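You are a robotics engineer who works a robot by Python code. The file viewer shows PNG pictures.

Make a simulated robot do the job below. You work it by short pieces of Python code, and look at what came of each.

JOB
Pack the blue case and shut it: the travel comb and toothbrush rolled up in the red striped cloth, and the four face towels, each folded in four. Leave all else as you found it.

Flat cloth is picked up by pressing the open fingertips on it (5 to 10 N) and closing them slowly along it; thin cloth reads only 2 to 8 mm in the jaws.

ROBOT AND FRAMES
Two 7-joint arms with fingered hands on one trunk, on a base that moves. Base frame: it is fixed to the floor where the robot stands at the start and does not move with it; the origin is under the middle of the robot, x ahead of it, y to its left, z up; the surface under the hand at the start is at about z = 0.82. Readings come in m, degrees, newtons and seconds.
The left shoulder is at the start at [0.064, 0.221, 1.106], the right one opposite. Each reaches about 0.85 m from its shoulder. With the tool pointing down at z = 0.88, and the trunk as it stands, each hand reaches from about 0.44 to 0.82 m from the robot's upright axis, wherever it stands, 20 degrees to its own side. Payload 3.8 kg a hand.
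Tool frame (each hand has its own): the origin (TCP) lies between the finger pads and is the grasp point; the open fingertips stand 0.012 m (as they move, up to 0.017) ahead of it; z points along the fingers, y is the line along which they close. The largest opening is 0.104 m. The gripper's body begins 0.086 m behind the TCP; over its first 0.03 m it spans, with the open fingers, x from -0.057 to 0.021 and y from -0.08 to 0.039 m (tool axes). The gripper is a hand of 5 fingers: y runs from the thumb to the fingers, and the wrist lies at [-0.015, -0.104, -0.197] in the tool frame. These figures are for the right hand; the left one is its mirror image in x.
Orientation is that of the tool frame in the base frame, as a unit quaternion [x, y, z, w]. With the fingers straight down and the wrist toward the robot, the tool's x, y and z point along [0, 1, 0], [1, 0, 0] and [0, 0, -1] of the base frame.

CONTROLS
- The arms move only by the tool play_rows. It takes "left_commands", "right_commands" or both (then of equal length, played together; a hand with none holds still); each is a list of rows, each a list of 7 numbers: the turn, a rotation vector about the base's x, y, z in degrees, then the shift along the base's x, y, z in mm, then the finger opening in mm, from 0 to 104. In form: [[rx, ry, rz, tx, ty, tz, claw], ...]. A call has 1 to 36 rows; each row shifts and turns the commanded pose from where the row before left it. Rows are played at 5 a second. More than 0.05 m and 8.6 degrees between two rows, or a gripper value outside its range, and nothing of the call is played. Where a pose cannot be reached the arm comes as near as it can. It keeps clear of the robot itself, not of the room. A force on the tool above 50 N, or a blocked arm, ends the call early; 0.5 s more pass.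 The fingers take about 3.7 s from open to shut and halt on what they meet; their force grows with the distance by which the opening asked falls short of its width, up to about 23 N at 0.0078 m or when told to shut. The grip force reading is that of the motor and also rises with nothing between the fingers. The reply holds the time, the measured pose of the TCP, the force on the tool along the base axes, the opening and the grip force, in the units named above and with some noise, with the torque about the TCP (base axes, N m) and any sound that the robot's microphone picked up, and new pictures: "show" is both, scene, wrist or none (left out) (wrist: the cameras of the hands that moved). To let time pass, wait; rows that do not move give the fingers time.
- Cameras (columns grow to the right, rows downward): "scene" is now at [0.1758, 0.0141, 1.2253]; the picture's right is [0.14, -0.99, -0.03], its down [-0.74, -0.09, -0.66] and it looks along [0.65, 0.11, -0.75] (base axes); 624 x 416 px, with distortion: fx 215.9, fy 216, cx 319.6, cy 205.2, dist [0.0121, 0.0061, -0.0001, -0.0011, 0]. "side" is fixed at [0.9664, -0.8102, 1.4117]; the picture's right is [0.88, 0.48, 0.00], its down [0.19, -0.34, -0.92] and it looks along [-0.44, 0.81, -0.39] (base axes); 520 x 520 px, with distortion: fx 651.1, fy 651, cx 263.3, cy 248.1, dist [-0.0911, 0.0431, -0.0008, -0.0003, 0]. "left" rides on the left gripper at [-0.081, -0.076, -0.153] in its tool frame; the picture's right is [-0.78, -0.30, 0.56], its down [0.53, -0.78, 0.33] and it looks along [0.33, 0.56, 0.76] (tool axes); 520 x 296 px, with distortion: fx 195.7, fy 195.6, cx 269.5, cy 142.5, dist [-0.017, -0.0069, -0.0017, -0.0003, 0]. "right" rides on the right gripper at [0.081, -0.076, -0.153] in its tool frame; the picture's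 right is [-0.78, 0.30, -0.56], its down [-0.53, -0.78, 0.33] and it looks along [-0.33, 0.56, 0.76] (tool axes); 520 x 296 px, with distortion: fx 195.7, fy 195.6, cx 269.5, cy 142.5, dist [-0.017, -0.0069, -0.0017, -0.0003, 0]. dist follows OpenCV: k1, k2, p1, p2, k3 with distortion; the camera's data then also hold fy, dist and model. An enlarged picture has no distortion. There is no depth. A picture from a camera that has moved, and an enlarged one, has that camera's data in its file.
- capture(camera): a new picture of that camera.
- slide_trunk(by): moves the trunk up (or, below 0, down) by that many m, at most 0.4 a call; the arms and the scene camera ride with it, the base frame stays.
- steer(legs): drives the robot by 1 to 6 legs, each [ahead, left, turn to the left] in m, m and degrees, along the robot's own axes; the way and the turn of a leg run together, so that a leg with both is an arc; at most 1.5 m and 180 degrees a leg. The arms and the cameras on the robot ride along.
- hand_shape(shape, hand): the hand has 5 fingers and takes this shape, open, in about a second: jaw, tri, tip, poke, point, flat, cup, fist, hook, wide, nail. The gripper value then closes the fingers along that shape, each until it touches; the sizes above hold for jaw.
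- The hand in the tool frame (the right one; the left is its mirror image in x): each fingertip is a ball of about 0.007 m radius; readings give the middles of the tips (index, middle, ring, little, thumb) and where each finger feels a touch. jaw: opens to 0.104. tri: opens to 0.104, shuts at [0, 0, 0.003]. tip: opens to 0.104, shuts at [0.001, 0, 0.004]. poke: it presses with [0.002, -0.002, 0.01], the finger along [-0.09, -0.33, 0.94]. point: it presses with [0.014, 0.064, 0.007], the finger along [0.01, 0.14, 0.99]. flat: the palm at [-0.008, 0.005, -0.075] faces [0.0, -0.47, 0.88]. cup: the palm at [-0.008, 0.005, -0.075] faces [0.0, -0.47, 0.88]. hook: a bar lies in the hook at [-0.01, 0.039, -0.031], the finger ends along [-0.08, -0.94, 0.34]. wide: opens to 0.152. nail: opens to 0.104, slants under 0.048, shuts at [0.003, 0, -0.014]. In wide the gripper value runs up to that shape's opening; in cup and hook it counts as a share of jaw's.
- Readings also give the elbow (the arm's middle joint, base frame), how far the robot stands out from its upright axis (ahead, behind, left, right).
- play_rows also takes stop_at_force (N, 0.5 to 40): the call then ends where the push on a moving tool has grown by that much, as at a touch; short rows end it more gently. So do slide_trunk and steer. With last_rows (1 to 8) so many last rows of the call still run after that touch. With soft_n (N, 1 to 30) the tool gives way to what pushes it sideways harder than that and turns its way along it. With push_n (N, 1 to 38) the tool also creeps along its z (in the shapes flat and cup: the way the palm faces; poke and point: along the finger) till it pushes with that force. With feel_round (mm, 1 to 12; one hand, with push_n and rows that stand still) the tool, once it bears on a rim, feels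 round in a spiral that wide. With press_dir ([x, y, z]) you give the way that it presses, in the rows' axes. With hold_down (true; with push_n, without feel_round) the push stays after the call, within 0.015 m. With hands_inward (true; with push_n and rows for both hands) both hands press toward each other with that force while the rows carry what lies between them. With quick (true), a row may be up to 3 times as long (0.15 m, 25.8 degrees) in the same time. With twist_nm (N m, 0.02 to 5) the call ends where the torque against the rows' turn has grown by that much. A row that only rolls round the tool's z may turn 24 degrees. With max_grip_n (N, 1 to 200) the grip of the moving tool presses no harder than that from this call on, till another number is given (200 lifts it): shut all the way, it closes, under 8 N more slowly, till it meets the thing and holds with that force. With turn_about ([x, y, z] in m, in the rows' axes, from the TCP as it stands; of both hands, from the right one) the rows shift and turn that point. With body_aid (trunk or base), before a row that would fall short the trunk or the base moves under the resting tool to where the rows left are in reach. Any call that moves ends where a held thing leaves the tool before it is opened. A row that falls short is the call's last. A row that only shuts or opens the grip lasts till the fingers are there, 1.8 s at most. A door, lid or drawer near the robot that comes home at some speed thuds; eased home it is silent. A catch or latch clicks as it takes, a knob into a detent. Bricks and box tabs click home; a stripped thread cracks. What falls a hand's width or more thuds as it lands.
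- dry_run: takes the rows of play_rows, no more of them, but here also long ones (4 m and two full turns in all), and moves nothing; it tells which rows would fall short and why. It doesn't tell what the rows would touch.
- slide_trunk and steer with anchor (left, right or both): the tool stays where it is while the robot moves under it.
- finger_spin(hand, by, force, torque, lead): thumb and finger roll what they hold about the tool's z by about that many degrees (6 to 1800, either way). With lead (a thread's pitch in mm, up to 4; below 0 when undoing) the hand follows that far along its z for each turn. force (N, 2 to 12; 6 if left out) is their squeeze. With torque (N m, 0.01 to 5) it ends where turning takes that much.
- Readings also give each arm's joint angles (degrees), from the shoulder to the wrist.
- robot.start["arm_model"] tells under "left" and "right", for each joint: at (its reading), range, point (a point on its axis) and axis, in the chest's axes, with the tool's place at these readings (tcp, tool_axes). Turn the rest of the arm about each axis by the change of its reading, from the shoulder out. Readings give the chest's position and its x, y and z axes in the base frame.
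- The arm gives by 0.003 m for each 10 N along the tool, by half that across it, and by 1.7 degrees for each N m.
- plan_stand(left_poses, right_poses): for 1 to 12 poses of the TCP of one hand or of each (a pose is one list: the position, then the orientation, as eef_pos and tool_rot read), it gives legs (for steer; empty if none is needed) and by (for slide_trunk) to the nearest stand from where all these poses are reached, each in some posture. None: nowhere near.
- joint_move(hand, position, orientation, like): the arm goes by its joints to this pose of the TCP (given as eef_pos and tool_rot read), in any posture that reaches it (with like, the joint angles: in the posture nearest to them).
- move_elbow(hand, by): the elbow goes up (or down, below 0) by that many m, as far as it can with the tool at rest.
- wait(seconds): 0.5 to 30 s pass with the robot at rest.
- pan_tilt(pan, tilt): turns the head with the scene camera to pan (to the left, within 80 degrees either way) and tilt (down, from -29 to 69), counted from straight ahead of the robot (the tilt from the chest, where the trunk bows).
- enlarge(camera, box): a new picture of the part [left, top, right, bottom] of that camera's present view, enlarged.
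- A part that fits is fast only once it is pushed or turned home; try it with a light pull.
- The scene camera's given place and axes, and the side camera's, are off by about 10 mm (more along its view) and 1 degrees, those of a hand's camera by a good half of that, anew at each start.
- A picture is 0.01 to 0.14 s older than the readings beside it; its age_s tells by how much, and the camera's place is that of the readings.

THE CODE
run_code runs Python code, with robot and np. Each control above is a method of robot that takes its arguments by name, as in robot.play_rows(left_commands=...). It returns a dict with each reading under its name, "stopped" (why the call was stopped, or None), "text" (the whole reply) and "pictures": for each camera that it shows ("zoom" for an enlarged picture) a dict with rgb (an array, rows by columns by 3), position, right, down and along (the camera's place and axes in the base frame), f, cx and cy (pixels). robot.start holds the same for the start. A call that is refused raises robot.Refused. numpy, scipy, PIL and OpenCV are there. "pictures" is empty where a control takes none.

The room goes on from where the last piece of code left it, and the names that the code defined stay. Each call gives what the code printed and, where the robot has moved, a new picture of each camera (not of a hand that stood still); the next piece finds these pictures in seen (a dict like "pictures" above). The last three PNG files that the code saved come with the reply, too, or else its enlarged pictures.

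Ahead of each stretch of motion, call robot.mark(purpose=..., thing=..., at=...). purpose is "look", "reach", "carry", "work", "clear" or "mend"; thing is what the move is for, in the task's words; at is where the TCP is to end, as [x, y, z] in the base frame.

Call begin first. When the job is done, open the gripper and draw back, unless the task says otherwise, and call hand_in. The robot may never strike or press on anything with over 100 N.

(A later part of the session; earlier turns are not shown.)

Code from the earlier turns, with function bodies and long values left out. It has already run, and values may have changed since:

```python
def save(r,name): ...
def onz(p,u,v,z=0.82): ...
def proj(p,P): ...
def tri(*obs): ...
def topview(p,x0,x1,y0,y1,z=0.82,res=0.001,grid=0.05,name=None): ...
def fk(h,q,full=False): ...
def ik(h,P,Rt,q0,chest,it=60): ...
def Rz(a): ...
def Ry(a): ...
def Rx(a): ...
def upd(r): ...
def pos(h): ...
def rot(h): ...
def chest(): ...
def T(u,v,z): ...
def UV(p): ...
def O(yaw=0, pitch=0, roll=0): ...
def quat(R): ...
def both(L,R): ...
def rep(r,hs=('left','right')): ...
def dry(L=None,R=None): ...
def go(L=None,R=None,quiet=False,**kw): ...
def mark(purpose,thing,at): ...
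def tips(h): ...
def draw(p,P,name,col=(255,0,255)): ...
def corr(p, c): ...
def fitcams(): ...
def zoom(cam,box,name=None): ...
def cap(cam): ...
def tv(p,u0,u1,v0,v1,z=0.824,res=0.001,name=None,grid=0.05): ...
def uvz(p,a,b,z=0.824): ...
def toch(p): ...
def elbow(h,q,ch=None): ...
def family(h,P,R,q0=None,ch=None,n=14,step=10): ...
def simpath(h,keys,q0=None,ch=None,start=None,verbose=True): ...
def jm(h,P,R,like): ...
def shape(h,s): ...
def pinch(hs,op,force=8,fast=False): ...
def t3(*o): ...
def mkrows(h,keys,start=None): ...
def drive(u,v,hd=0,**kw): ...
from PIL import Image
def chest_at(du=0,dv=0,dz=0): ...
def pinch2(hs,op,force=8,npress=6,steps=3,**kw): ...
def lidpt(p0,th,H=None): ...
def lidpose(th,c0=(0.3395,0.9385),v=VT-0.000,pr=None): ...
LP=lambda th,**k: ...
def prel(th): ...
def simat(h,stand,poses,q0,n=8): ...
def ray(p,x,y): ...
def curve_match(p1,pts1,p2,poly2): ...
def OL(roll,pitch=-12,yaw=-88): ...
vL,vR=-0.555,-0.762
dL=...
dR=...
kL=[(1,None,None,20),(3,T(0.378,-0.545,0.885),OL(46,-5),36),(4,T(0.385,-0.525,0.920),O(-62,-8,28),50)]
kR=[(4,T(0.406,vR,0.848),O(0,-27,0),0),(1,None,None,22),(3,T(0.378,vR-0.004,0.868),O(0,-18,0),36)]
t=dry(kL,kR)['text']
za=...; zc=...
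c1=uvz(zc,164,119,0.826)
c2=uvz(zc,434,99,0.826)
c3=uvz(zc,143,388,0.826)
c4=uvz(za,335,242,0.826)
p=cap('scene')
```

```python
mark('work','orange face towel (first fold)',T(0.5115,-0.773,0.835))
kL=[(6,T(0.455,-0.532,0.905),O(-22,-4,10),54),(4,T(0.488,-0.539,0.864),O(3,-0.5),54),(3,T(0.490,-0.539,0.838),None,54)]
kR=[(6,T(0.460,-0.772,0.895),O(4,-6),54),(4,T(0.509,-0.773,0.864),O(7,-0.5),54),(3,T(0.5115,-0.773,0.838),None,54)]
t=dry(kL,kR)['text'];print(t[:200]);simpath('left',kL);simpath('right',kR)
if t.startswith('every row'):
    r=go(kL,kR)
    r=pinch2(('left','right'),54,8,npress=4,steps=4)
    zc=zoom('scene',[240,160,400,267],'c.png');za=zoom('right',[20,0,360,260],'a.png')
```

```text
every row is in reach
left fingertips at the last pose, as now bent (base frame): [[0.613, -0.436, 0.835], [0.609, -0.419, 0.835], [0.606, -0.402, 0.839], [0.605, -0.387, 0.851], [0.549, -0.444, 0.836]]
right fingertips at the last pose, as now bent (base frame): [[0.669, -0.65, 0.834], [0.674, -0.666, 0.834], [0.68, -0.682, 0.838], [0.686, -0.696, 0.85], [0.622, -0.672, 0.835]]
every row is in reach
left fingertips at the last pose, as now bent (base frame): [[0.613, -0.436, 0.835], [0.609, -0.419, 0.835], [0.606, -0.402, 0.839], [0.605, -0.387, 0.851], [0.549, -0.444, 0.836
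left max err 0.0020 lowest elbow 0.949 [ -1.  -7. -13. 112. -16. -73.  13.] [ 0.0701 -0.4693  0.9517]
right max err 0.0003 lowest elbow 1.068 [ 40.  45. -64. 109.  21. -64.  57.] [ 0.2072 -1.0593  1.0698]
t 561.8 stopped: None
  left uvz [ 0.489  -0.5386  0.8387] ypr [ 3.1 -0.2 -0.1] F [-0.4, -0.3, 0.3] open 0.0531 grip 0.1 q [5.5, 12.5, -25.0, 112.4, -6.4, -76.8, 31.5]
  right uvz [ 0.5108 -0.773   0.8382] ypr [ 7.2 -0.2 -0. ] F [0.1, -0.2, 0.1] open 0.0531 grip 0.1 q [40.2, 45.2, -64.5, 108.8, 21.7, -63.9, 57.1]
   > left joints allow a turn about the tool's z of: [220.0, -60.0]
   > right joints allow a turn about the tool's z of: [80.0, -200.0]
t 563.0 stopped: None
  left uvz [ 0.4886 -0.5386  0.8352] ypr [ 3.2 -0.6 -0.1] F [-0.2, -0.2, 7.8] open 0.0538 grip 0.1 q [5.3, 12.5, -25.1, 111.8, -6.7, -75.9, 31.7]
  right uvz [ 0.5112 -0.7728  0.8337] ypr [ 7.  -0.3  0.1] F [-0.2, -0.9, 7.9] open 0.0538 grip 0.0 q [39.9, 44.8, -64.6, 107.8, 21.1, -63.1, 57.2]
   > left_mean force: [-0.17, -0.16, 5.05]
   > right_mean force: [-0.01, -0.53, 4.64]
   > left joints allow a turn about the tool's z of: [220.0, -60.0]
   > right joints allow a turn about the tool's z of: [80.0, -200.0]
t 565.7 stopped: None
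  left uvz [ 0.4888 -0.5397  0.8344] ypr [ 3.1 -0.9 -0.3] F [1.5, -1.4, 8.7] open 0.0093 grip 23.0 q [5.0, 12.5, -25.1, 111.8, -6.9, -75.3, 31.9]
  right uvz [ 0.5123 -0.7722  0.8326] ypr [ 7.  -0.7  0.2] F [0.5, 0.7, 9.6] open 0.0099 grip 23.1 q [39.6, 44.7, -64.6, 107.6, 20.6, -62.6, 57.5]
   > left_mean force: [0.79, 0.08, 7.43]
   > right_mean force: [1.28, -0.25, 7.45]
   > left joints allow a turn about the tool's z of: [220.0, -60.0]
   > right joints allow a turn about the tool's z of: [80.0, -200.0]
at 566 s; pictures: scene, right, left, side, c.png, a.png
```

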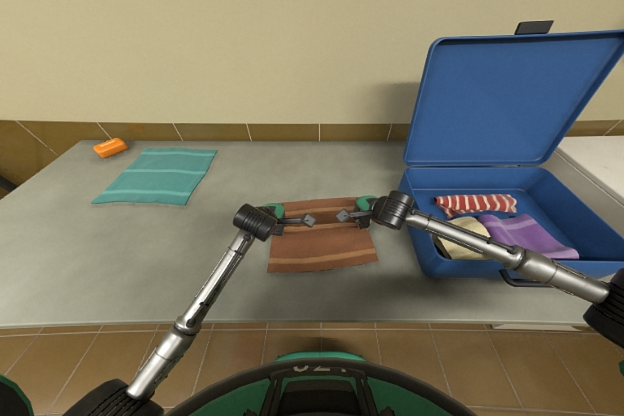

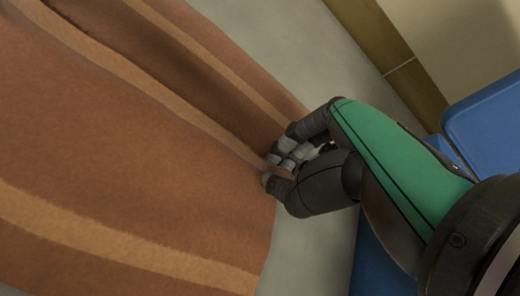

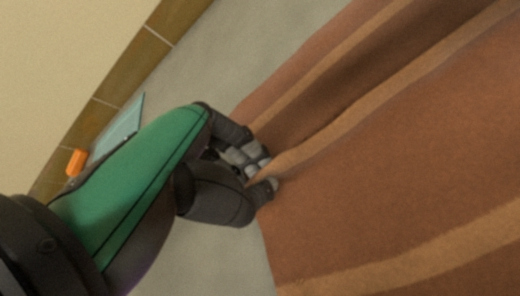

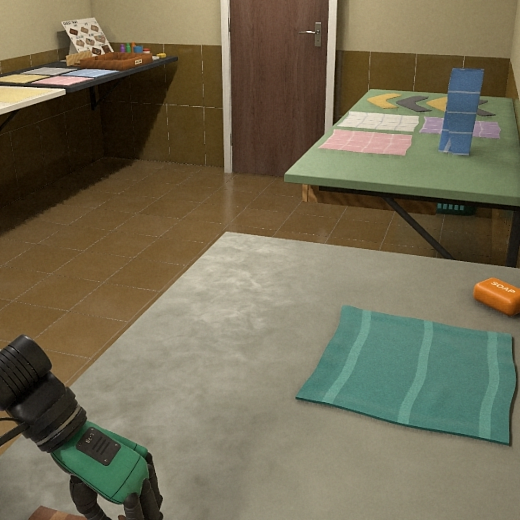

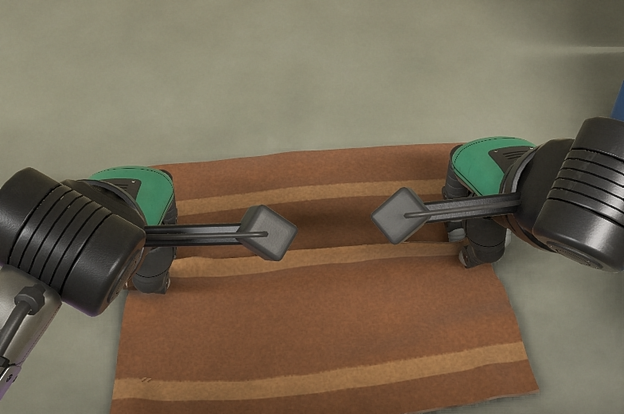

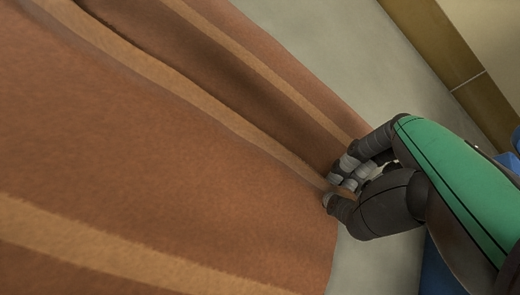

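```python
kL=[(3,T(0.492,-0.538,0.858),O(3,0),None),(6,T(0.545,-0.530,0.950),O(0,1),None),(3,T(0.580,-0.528,0.983),O(-2,1),None)]
kR=[(3,T(0.514,-0.772,0.857),O(7,0),None),(6,T(0.555,-0.766,0.950),O(4,1),None),(3,T(0.580,-0.764,0.983),O(2,1),None)]
t=dry(kL,kR)['text'];print(t[:22])
r=go(kL,kR)
zc=zoom('scene',[240,130,400,237],'c.png')
```

```text
every row is in reach
left fingertips at the last pose, as now bent (base frame): [[0.681, -0.412, 0.974], [0.677, -0.397, 0.975], [0.671, -0.38, 0.978], [0.671, -0.365, 0.99], [0.664, -0.411, 0.978]]
right fingertips at the last pose, as now bent (base frame): [[0.721, -0.635, 0.974], [0.724, -0.651, 0.974], [0.724, -0.669, 0.976], [0.73, -0.683, 0.989], [0.705, -0.642, 0.977]]
every row is in reach

t 568.6 stopped: None
  left uvz [ 0.5803 -0.5268  0.9776] ypr [-2.   1.9  0.3] F [-0.2, -2.0, 0.0] open 0.0032 grip 22.8 q [33.9, 12.5, -22.7, 103.0, 10.7, -93.7, 22.8]
  right uvz [ 0.5788 -0.7645  0.9774] ypr [2.3 1.5 0. ] F [-0.3, 1.7, -0.1] open 0.001 grip 23.2 q [56.1, 37.1, -56.1, 103.3, 35.9, -81.8, 50.2]
   > left joints allow a turn about the tool's z of: [140.0, -70.0]
   > right joints allow a turn about the tool's z of: [140.0, -140.0]
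at 569 s; pictures: scene, right, left, side, c.png
```

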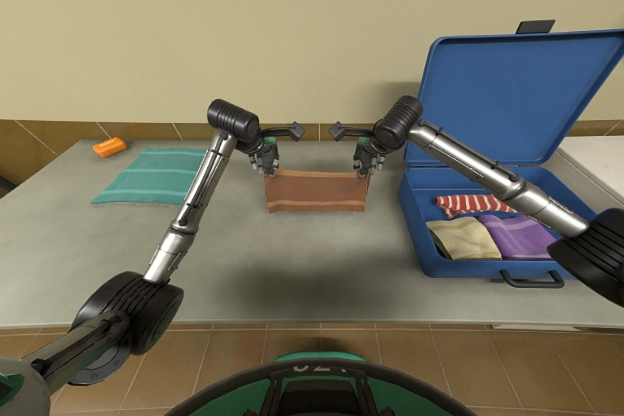

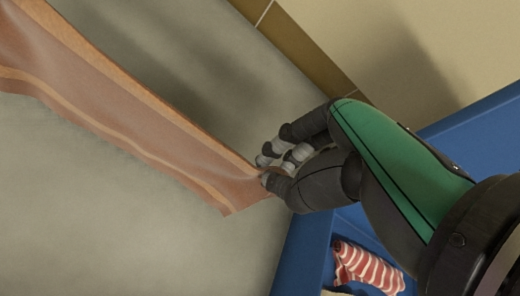

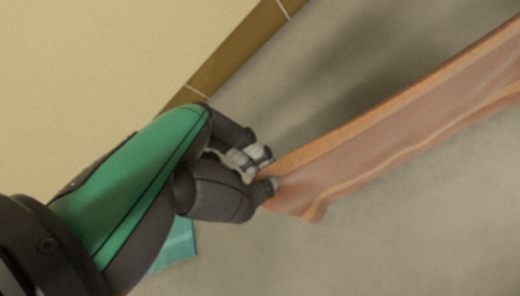

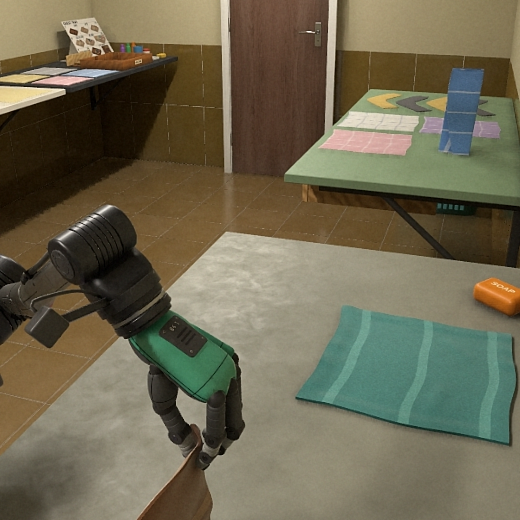

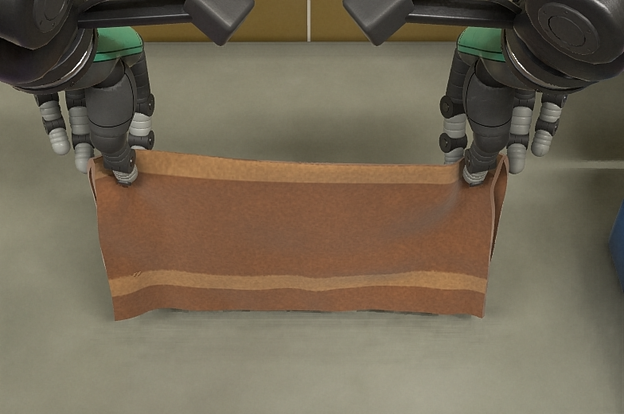

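```python
vL,vR=-0.529,-0.763
kL=[(3,T(0.565,vL,0.955),O(-2,-2),None),(6,T(0.495,vL,0.893),O(-2,-12),None),(5,T(0.440,vL,0.856),O(-2,-20),None),(3,T(0.420,vL,0.845),O(-2,-24),None)]
kR=[(3,T(0.565,vR,0.955),O(2,-2),None),(6,T(0.495,vR,0.893),O(2,-12),None),(5,T(0.440,vR,0.856),O(2,-20),None),(3,T(0.420,vR,0.845),O(2,-24),None)]
t=dry(kL,kR)['text'];print(t[:22]);simpath('left',kL);simpath('right',kR)
if t.startswith('every row'):
    r=go(kL,kR)
    mark('clear','orange face towel',T(0.50,vR,0.93))
    kL=[(1,None,None,24),(3,T(0.414,vL,0.872),O(-2,-20),36),(5,T(0.50,vL,0.93),O(-2,-12),54)]
    kR=[(1,None,None,24),(3,T(0.414,vR,0.872),O(2,-20),36),(5,T(0.50,vR,0.93),O(2,-12),54)]
    t=dry(kL,kR)['text'];print(t[:22])
    if t.startswith('every row'): r=go(kL,kR)
    zc=zoom('scene',[240,180,400,287],'c.png');za=zoom('right',[0,0,360,290],'a.png')
```

```text
every row is in reach
left fingertips at the last pose, as now bent (base frame): [[0.525, -0.441, 0.846], [0.519, -0.428, 0.845], [0.51, -0.413, 0.846], [0.504, -0.4, 0.859], [0.508, -0.441, 0.843]]
right fingertips at the last pose, as now bent (base frame): [[0.56, -0.656, 0.844], [0.568, -0.68, 0.845], [0.563, -0.698, 0.845], [0.563, -0.714, 0.857], [0.551, -0.67, 0.841]]
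every row is in reach

left max err 0.0000 lowest elbow 0.967 [-21.  25. -27. 128. -33. -47.  50.] [-0.0242 -0.3181  0.985 ]
right max err 0.0000 lowest elbow 1.056 [ 21.  52. -73. 127. -30. -69.  88.] [ 0.1334 -1.0851  1.0555]
t 574.2 stopped: None
  left uvz [ 0.4193 -0.5294  0.8449] ypr [ -2.2 -24.   -0.1] F [-0.2, -0.7, 0.0] open 0.0029 grip 23.2 q [-21.7, 24.1, -26.4, 127.9, -32.5, -46.1, 48.4]
  right uvz [ 0.4195 -0.7628  0.8453] ypr [  2.1 -24.   -0.3] F [0.1, 0.2, 0.1] open 0.0006 grip 22.6 q [22.0, 52.4, -73.3, 127.5, -30.2, -69.5, 88.1]
   > left joints allow a turn about the tool's z of: [310.0, -30.0]
   > right joints allow a turn about the tool's z of: [110.0, -100.0]
every row is in reach
left fingertips at the last pose, as now bent (base frame): [[0.604, -0.426, 0.928], [0.598, -0.412, 0.929], [0.589, -0.398, 0.93], [0.586, -0.384, 0.944], [0.587, -0.425, 0.929]]
right fingertips at the last pose, as now bent (base frame): [[0.639, -0.641, 0.927], [0.648, -0.665, 0.927], [0.641, -0.684, 0.929], [0.644, -0.698, 0.942], [0.63, -0.655, 0.928]]
every row is in reach

t 577.1 stopped: None
  left uvz [ 0.5005 -0.5294  0.9299] ypr [ -2.1 -12.5  -0. ] F [-0.7, -0.9, 0.3] open 0.0525 grip 0.1 q [6.8, 20.0, -24.5, 125.8, -3.2, -76.2, 30.3]
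  right uvz [ 0.5009 -0.7633  0.9299] ypr [  2.1 -11.8   0.1] F [-0.2, -0.2, 0.0] open 0.0525 grip 0.0 q [40.0, 48.4, -61.0, 125.1, 11.0, -75.0, 67.0]
   > left joints allow a turn about the tool's z of: [240.0, -70.0]
   > right joints allow a turn about the tool's z of: [80.0, -240.0]
at 577 s; pictures: scene, right, left, side, c.png, a.png
```

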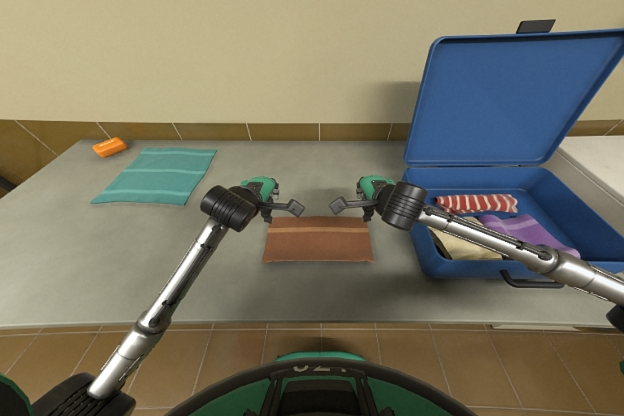

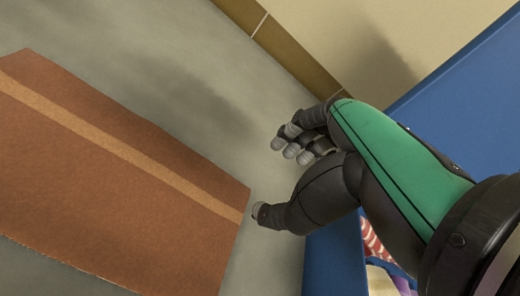

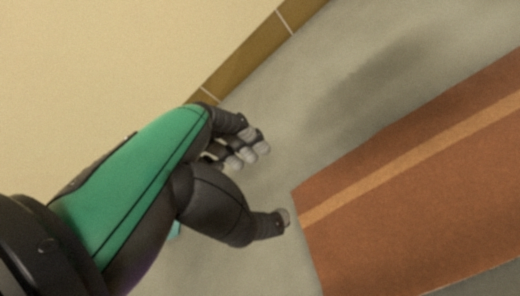

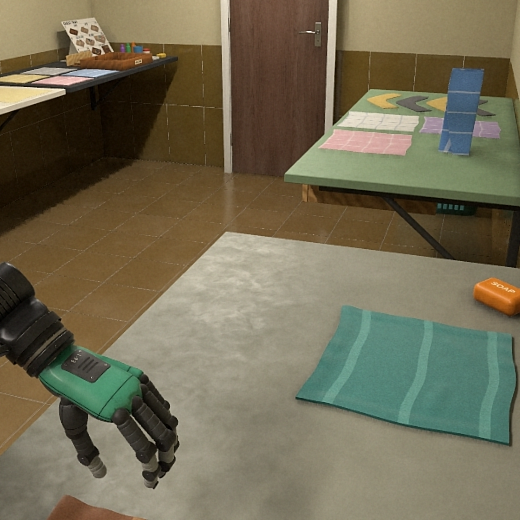

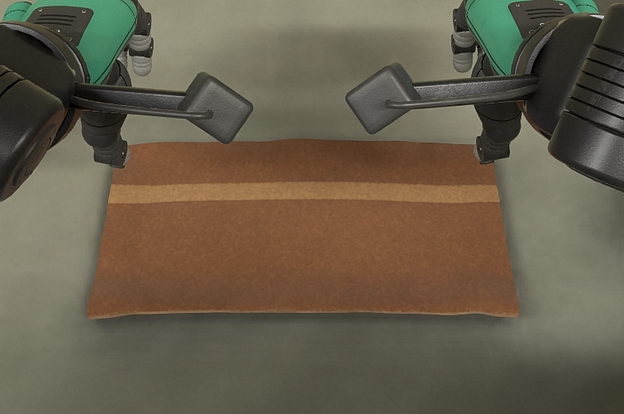

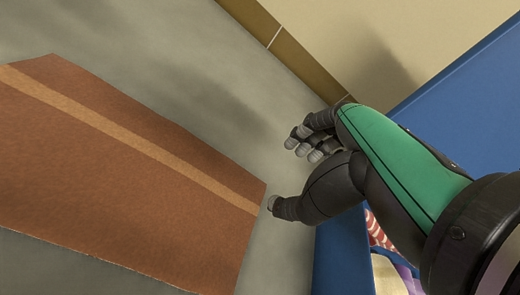

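```python
mark('reach','teal face towel',T(0.76,-0.19,0.839))
drive(0.064,-0.078,0)
p=cap('scene');tv(p,0.55,1.0,-0.3,0.2,z=0.826,res=0.0005,name='a.png')
zs=zoom('side',[280,280,520,470],'b.png')
```

```text
t 581.0 stopped: None
  left uvz [0.5365 0.0334 0.9306] ypr [ -2.6 -12.4  -0.2] F [-0.4, -0.3, 0.0] open 0.0525 grip 0.2 q [6.8, 20.0, -24.5, 125.9, -3.2, -76.1, 30.3]
  right uvz [ 0.5344 -0.2009  0.9301] ypr [  1.6 -11.9   0.1] F [0.0, -0.2, 0.0] open 0.0525 grip 0.1 q [39.9, 48.5, -61.0, 125.2, 10.8, -75.0, 67.1]
robot uv [ 0.0713 -0.0864] hd -0.4 [0.52, 0.36, 0.38, 0.49]
at 581 s; pictures: scene, right, left, side, a.png, b.png
```

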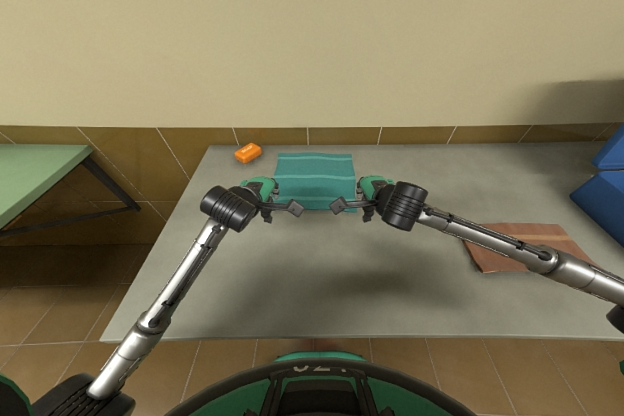

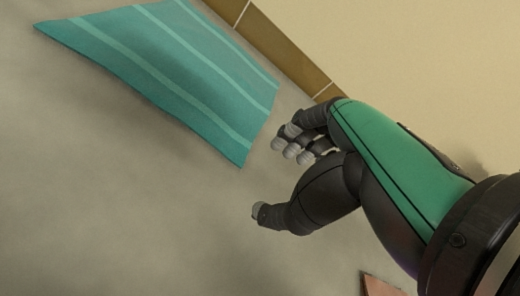

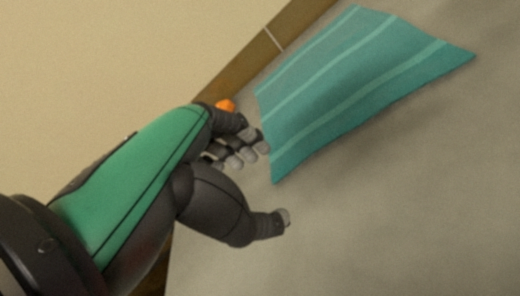

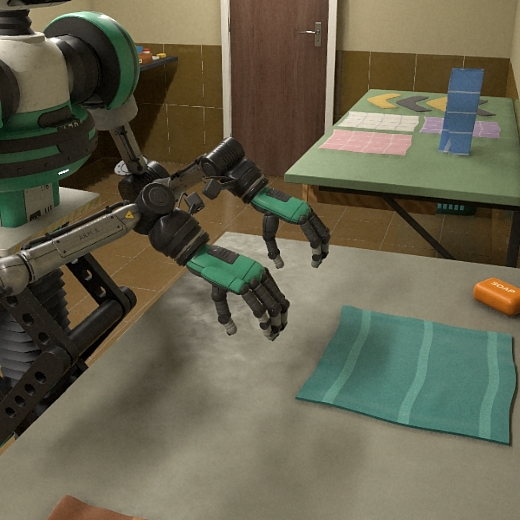

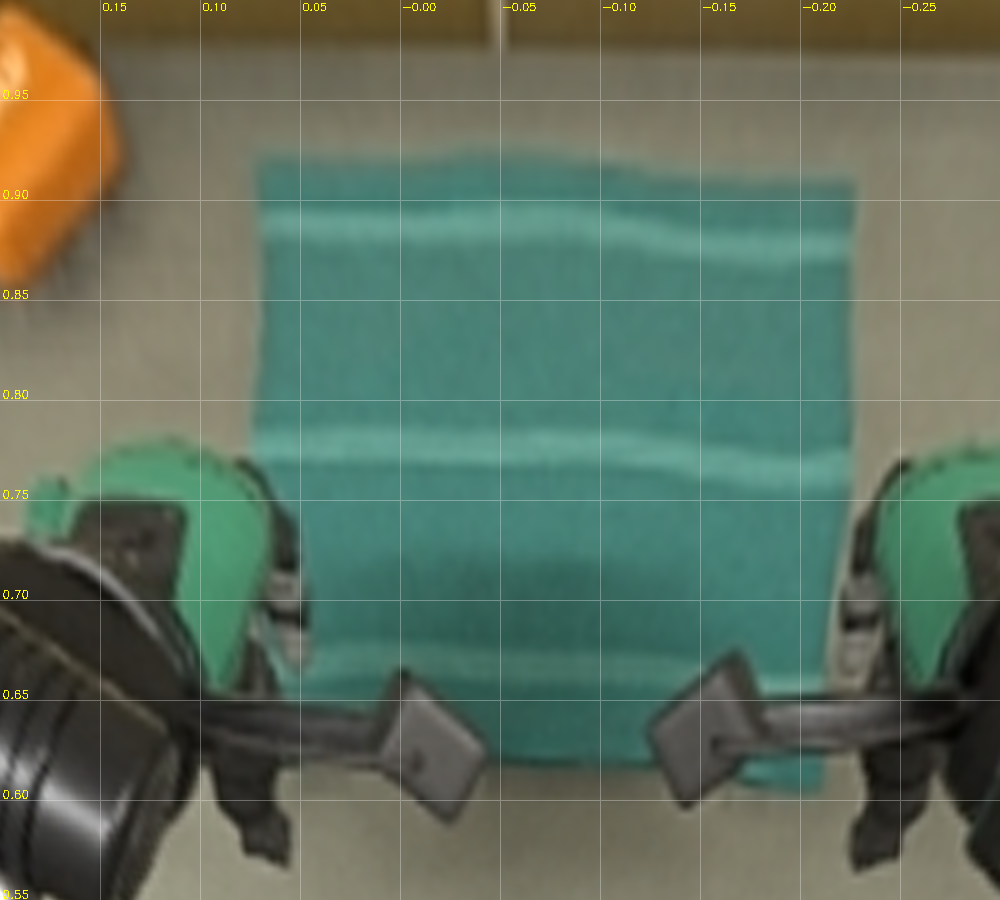

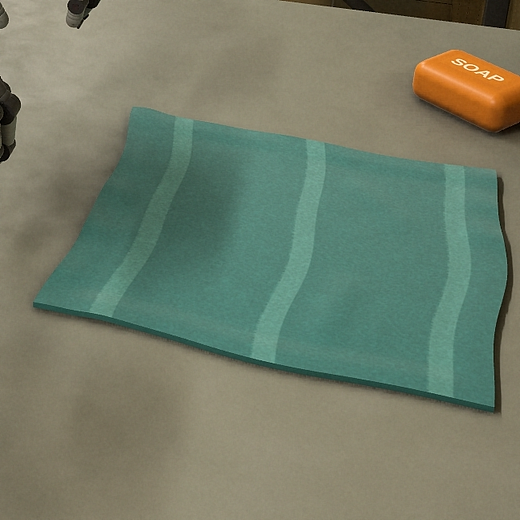

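```python
kL=[(6,T(0.700,0.043,0.895),O(-4,-3),54),(4,T(0.762,0.045,0.862),O(-4.5,-0.5),54),(3,T(0.767,0.045,0.838),None,54)]
kR=[(6,T(0.692,-0.194,0.895),O(0,-3),54),(4,T(0.751,-0.192,0.862),O(-0.5,-0.5),54),(3,T(0.756,-0.192,0.838),None,54)]
t=dry(kL+[(1,T(0.767,0.045,0.830),None,54)],kR+[(1,T(0.756,-0.192,0.830),None,54)])['text'];print(t[:200]);simpath('left',kL);simpath('right',kR)
if t.startswith('every row'):
    r=go(kL,kR)
    mark('work','teal face towel (first fold)',T(0.756,-0.192,0.834))
    r=pinch2(('left','right'),54,8,npress=4,steps=4)
    zc=zoom('side',[280,250,520,470],'c.png');za=zoom('right',[20,0,360,260],'a.png')
```

```text
every row is in reach
left fingertips at the last pose, as now bent (base frame): [[0.779, 0.185, 0.827], [0.777, 0.202, 0.827], [0.776, 0.219, 0.831], [0.777, 0.234, 0.843], [0.71, 0.183, 0.827]]
right fingertips at the last pose, as now bent (base frame): [[0.811, -0.036, 0.826], [0.814, -0.052, 0.826], [0.818, -0.069, 0.829], [0.822, -0.083, 0.842], [0.744, -0.055, 0.826]]
every row is in reach
left fingertips at the last pose, as now bent (base frame): [[0.779, 0.185, 0.827], [0.777, 0.202, 0.827], [0.776, 0.219, 0.831], [0.777, 0.234, 0.843], [0.71, 0.183, 0.827]]
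rig
left max err 0.0002 lowest elbow 0.969 [ 54.   2. -24.  39.  13. -50.  12.] [0.3428 0.1348 1.0796]
right max err 0.0003 lowest elbow 1.078 [ 62.   9. -61.  41.  31. -49.  37.] [ 0.3521 -0.3289  1.1038]
t 584.2 stopped: None
  left uvz [0.7667 0.0436 0.8378] ypr [-4.6 -0.5 -0. ] F [-0.4, -0.5, 0.4] open 0.0525 grip 0.0 q [55.2, 4.6, -31.1, 38.7, 18.0, -49.4, 14.6]
  right uvz [ 0.7557 -0.1925  0.8375] ypr [-0.3 -0.7  0.2] F [-0.1, 0.0, 0.1] open 0.0528 grip 0.2 q [61.4, 9.4, -60.2, 42.0, 30.7, -48.7, 36.6]
   > left joints allow a turn about the tool's z of: [20.0, -30.0]
   > right joints allow a turn about the tool's z of: [30.0, -30.0]
t 585.4 stopped: None
  left uvz [0.767  0.044  0.8334] ypr [-4.6 -0.8 -0. ] F [-0.7, 0.9, 6.7] open 0.0534 grip 0.0 q [55.8, 3.9, -31.1, 36.3, 18.0, -47.6, 14.2]
  right uvz [ 0.7559 -0.1926  0.833 ] ypr [-0.3 -0.9  0.2] F [0.4, -0.8, 7.6] open 0.0538 grip 0.0 q [61.4, 8.4, -60.1, 39.7, 30.7, -47.3, 36.0]
   > left_mean force: [-0.33, 0.14, 3.56]
   > right_mean force: [0.32, -0.62, 4.03]
   > left joints allow a turn about the tool's z of: [20.0, -30.0]
   > right joints allow a turn about the tool's z of: [30.0, -30.0]
t 588.6 stopped: None
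  left uvz [0.7681 0.0436 0.8329] ypr [-4.6 -1.2 -0.1] F [0.1, 0.3, 8.5] open 0.009 grip 22.9 q [55.8, 3.8, -31.0, 36.0, 18.0, -47.0, 14.1]
  right uvz [ 0.7568 -0.1924  0.8323] ypr [-0.3 -1.2  0.3] F [0.3, -1.5, 9.0] open 0.0093 grip 22.6 q [61.3, 8.2, -60.0, 39.3, 30.5, -46.6, 36.0]
   > left_mean force: [0.94, -0.53, 7.41]
   > right_mean force: [0.83, 0.03, 7.71]
   > left joints allow a turn about the tool's z of: [20.0, -30.0]
   > right joints allow a turn about the tool's z of: [30.0, -30.0]
at 589 s; pictures: scene, right, left, side, c.png, a.png
```

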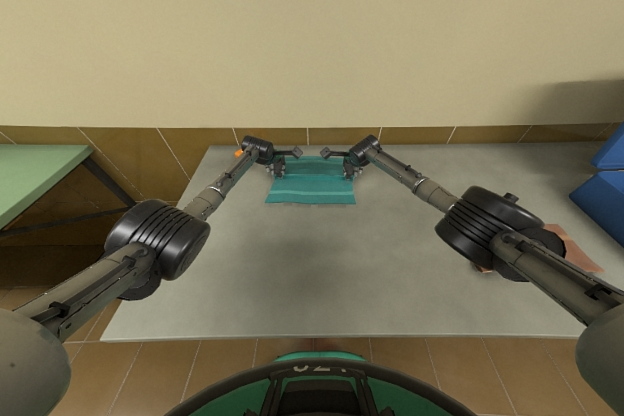

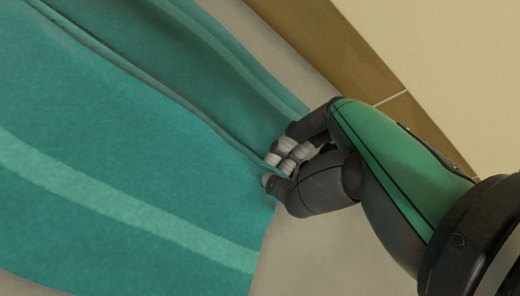

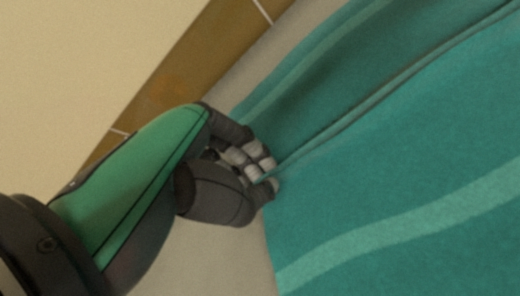

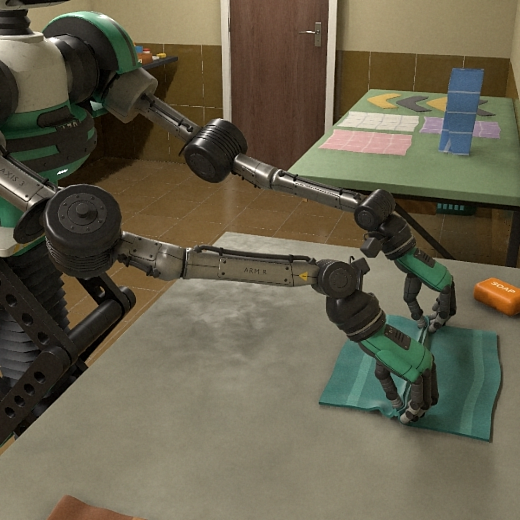

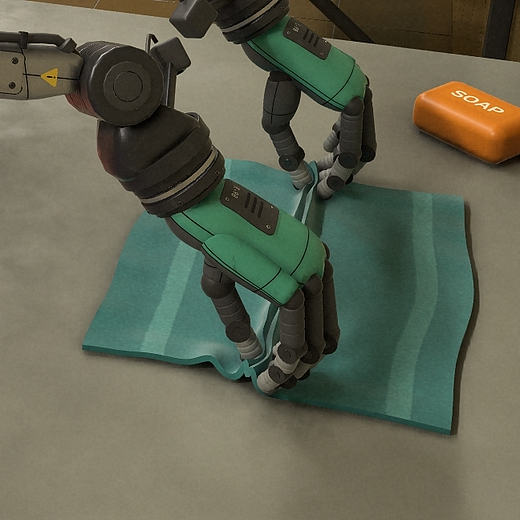

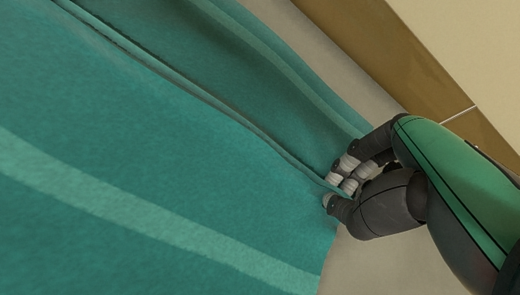

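```python
kL=[(3,T(0.767,0.044,0.856),O(-4.5,0),None),(6,T(0.735,0.040,0.948),O(-3,1),None),(3,T(0.700,0.036,0.983),O(-2,1),None)]
kR=[(3,T(0.756,-0.1925,0.856),O(-0.5,0),None),(6,T(0.730,-0.197,0.948),O(1,1),None),(3,T(0.700,-0.201,0.983),O(2,1),None)]
t=dry(kL,kR)['text'];print(t[:22])
r=go(kL,kR)
zc=zoom('scene',[240,110,400,217],'c.png');za=zoom('side',[250,220,450,440],'a.png')
```

```text
every row is in reach
left fingertips at the last pose, as now bent (base frame): [[0.692, 0.163, 0.971], [0.687, 0.179, 0.973], [0.681, 0.196, 0.976], [0.681, 0.211, 0.988], [0.674, 0.164, 0.975]]
right fingertips at the last pose, as now bent (base frame): [[0.734, -0.058, 0.972], [0.738, -0.075, 0.973], [0.737, -0.093, 0.977], [0.742, -0.107, 0.989], [0.717, -0.066, 0.976]]
every row is in reach

t 591.5 stopped: None
  left uvz [0.6978 0.0337 0.9759] ypr [-2.   1.4  0.2] F [1.0, -7.5, -0.1] open 0.0006 grip 23.4 q [49.2, 14.5, -31.0, 80.7, 18.5, -82.5, 25.7]
  right uvz [ 0.6989 -0.1991  0.9771] ypr [ 1.5  1.3 -0. ] F [-1.5, 6.4, -0.3] open 0.0003 grip 23.1 q [62.8, 25.2, -55.3, 79.0, 36.0, -75.1, 39.9]
   > left joints allow a turn about the tool's z of: [80.0, -80.0]
   > right joints allow a turn about the tool's z of: [80.0, -80.0]
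at 592 s; pictures: scene, right, left, side, c.png, a.png
```

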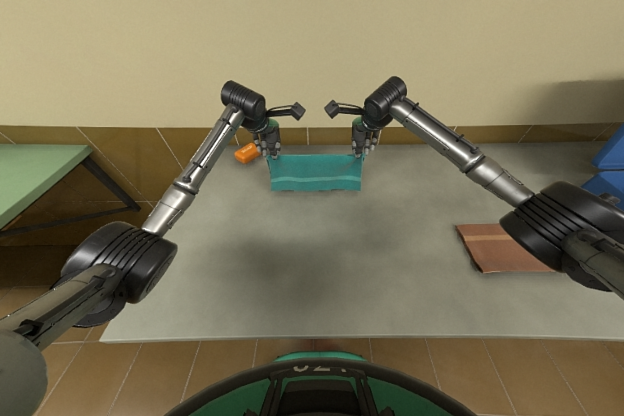

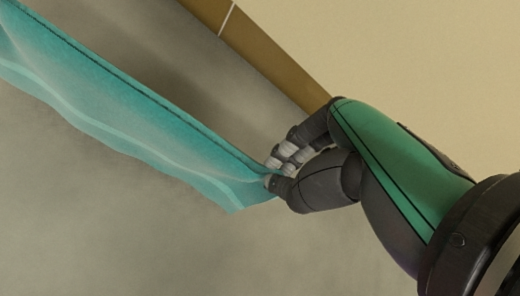

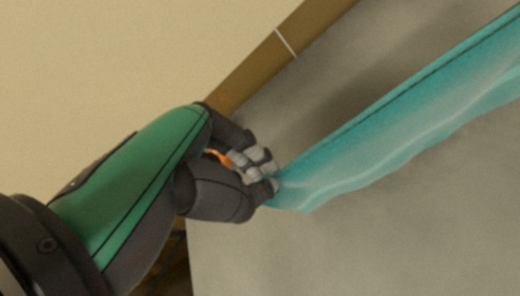

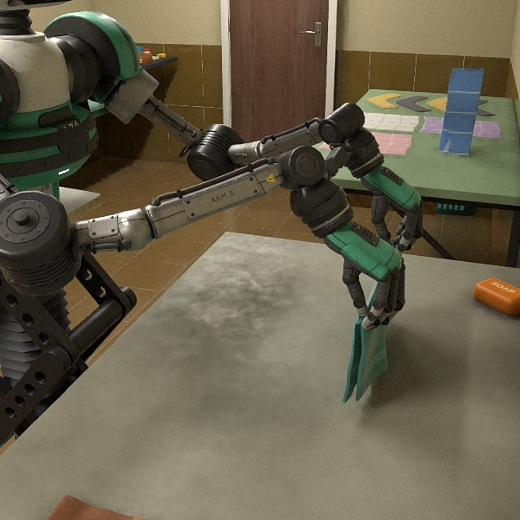

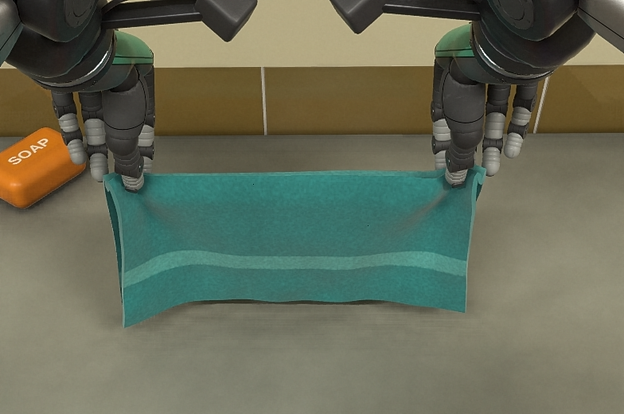

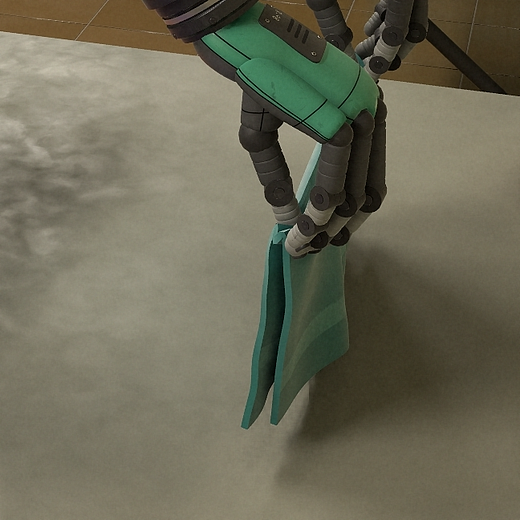

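```python
vL,vR=0.0305,-0.196
kL=[(3,T(0.684,vL,0.954),O(-2,-2),None),(6,T(0.614,vL,0.893),O(-2,-12),None),(5,T(0.560,vL,0.856),O(-2,-20),None),(3,T(0.540,vL,0.845),O(-2,-24),None)]
kR=[(3,T(0.684,vR,0.954),O(2,-2),None),(6,T(0.614,vR,0.893),O(2,-12),None),(5,T(0.560,vR,0.856),O(2,-20),None),(3,T(0.540,vR,0.845),O(2,-24),None)]
t=dry(kL,kR)['text'];print(t[:22]);simpath('left',kL);simpath('right',kR)
if t.startswith('every row'):
    r=go(kL,kR)
    mark('clear','teal face towel',T(0.534,vR,0.88))
    r=go([(1,None,None,24),(3,T(0.534,vL,0.876),O(-2,-20),38)],[(1,None,None,24),(3,T(0.534,vR,0.876),O(2,-20),38)])
    zc=zoom('scene',[240,160,400,267],'c.png');za=zoom('side',[190,260,400,450],'a.png')
```

```text
every row is in reach
left fingertips at the last pose, as now bent (base frame): [[0.537, 0.128, 0.844], [0.531, 0.147, 0.844], [0.521, 0.162, 0.845], [0.516, 0.175, 0.857], [0.52, 0.133, 0.841]]
right fingertips at the last pose, as now bent (base frame): [[0.578, -0.087, 0.844], [0.579, -0.103, 0.844], [0.575, -0.121, 0.844], [0.575, -0.136, 0.857], [0.564, -0.096, 0.84]]
every row is in reach

left max err 0.0003 lowest elbow 0.979 [  1.  29. -35. 116. -24. -52.  55.] [0.1134 0.264  0.9791]
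right max err 0.0000 lowest elbow 1.039 [ 26.  45. -65. 115. -21. -61.  80.] [ 0.1941 -0.4926  1.0393]
t 597.7 stopped: None
  left uvz [0.5405 0.0334 0.8454] ypr [ -2.1 -23.9  -0. ] F [0.0, -0.4, 0.4] open 0.0 grip 23.0 q [0.6, 29.6, -34.5, 115.7, -23.0, -51.5, 54.5]
  right uvz [ 0.5401 -0.1987  0.8453] ypr [  2.1 -23.5  -0.4] F [0.0, 0.1, 0.3] open 0.0 grip 22.9 q [26.8, 45.1, -64.9, 114.9, -19.4, -60.8, 79.3]
   > left joints allow a turn about the tool's z of: [290.0, -60.0]
   > right joints allow a turn about the tool's z of: [120.0, -80.0]
t 599.6 stopped: None
  left uvz [0.5346 0.0308 0.8753] ypr [ -1.8 -20.   -0.2] F [-0.4, -0.3, -0.1] open 0.0374 grip 0.0 q [3.3, 30.1, -33.8, 121.1, -14.8, -60.3, 49.0]
  right uvz [ 0.5338 -0.1959  0.8757] ypr [  2.  -20.1   0.1] F [-0.2, -0.3, -0.1] open 0.0365 grip 0.1 q [29.0, 46.3, -62.8, 120.4, -10.3, -65.5, 74.0]
   > left joints allow a turn about the tool's z of: [270.0, -70.0]
   > right joints allow a turn about the tool's z of: [100.0, -70.0]
at 600 s; pictures: scene, right, left, side, c.png, a.png
```

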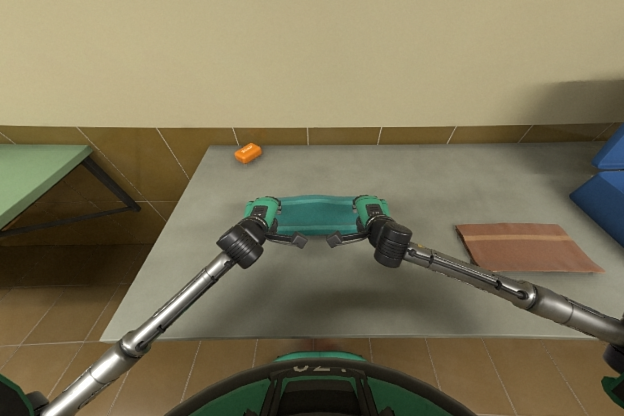

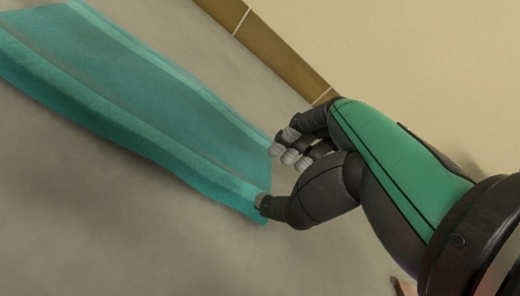

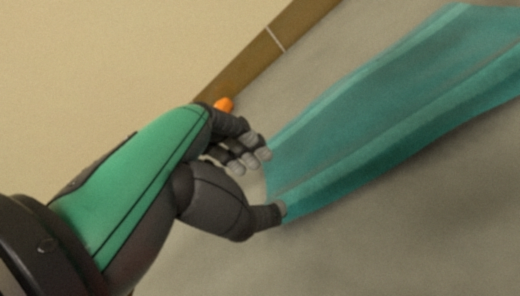

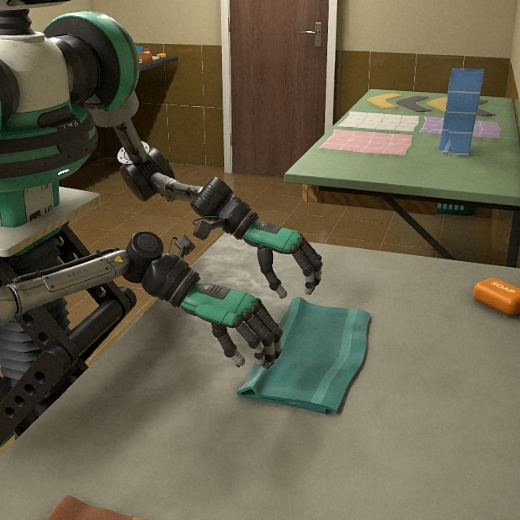

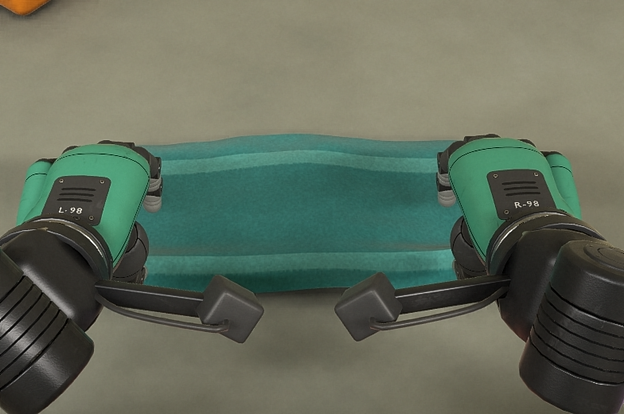

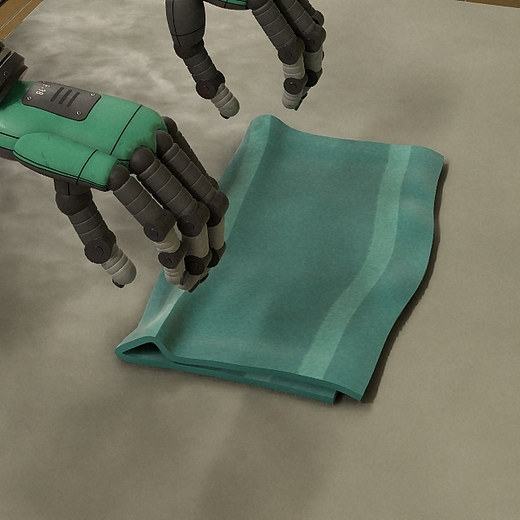

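```python
za=zoom('side',[230,365,350,430],'a.png');Image.fromarray(za['rgb']).resize((1040,1040),Image.BICUBIC).save('a.png')
zb=zoom('side',[280,365,360,430],'b.png');Image.fromarray(zb['rgb']).resize((1040,1040),Image.BICUBIC).save('b.png')
p=cap('side');tv(p,0.48,0.73,-0.28,0.12,z=0.829,res=0.0005,name='c.png')
```

```text
at 600 s; pictures: a.png, b.png, c.png
```

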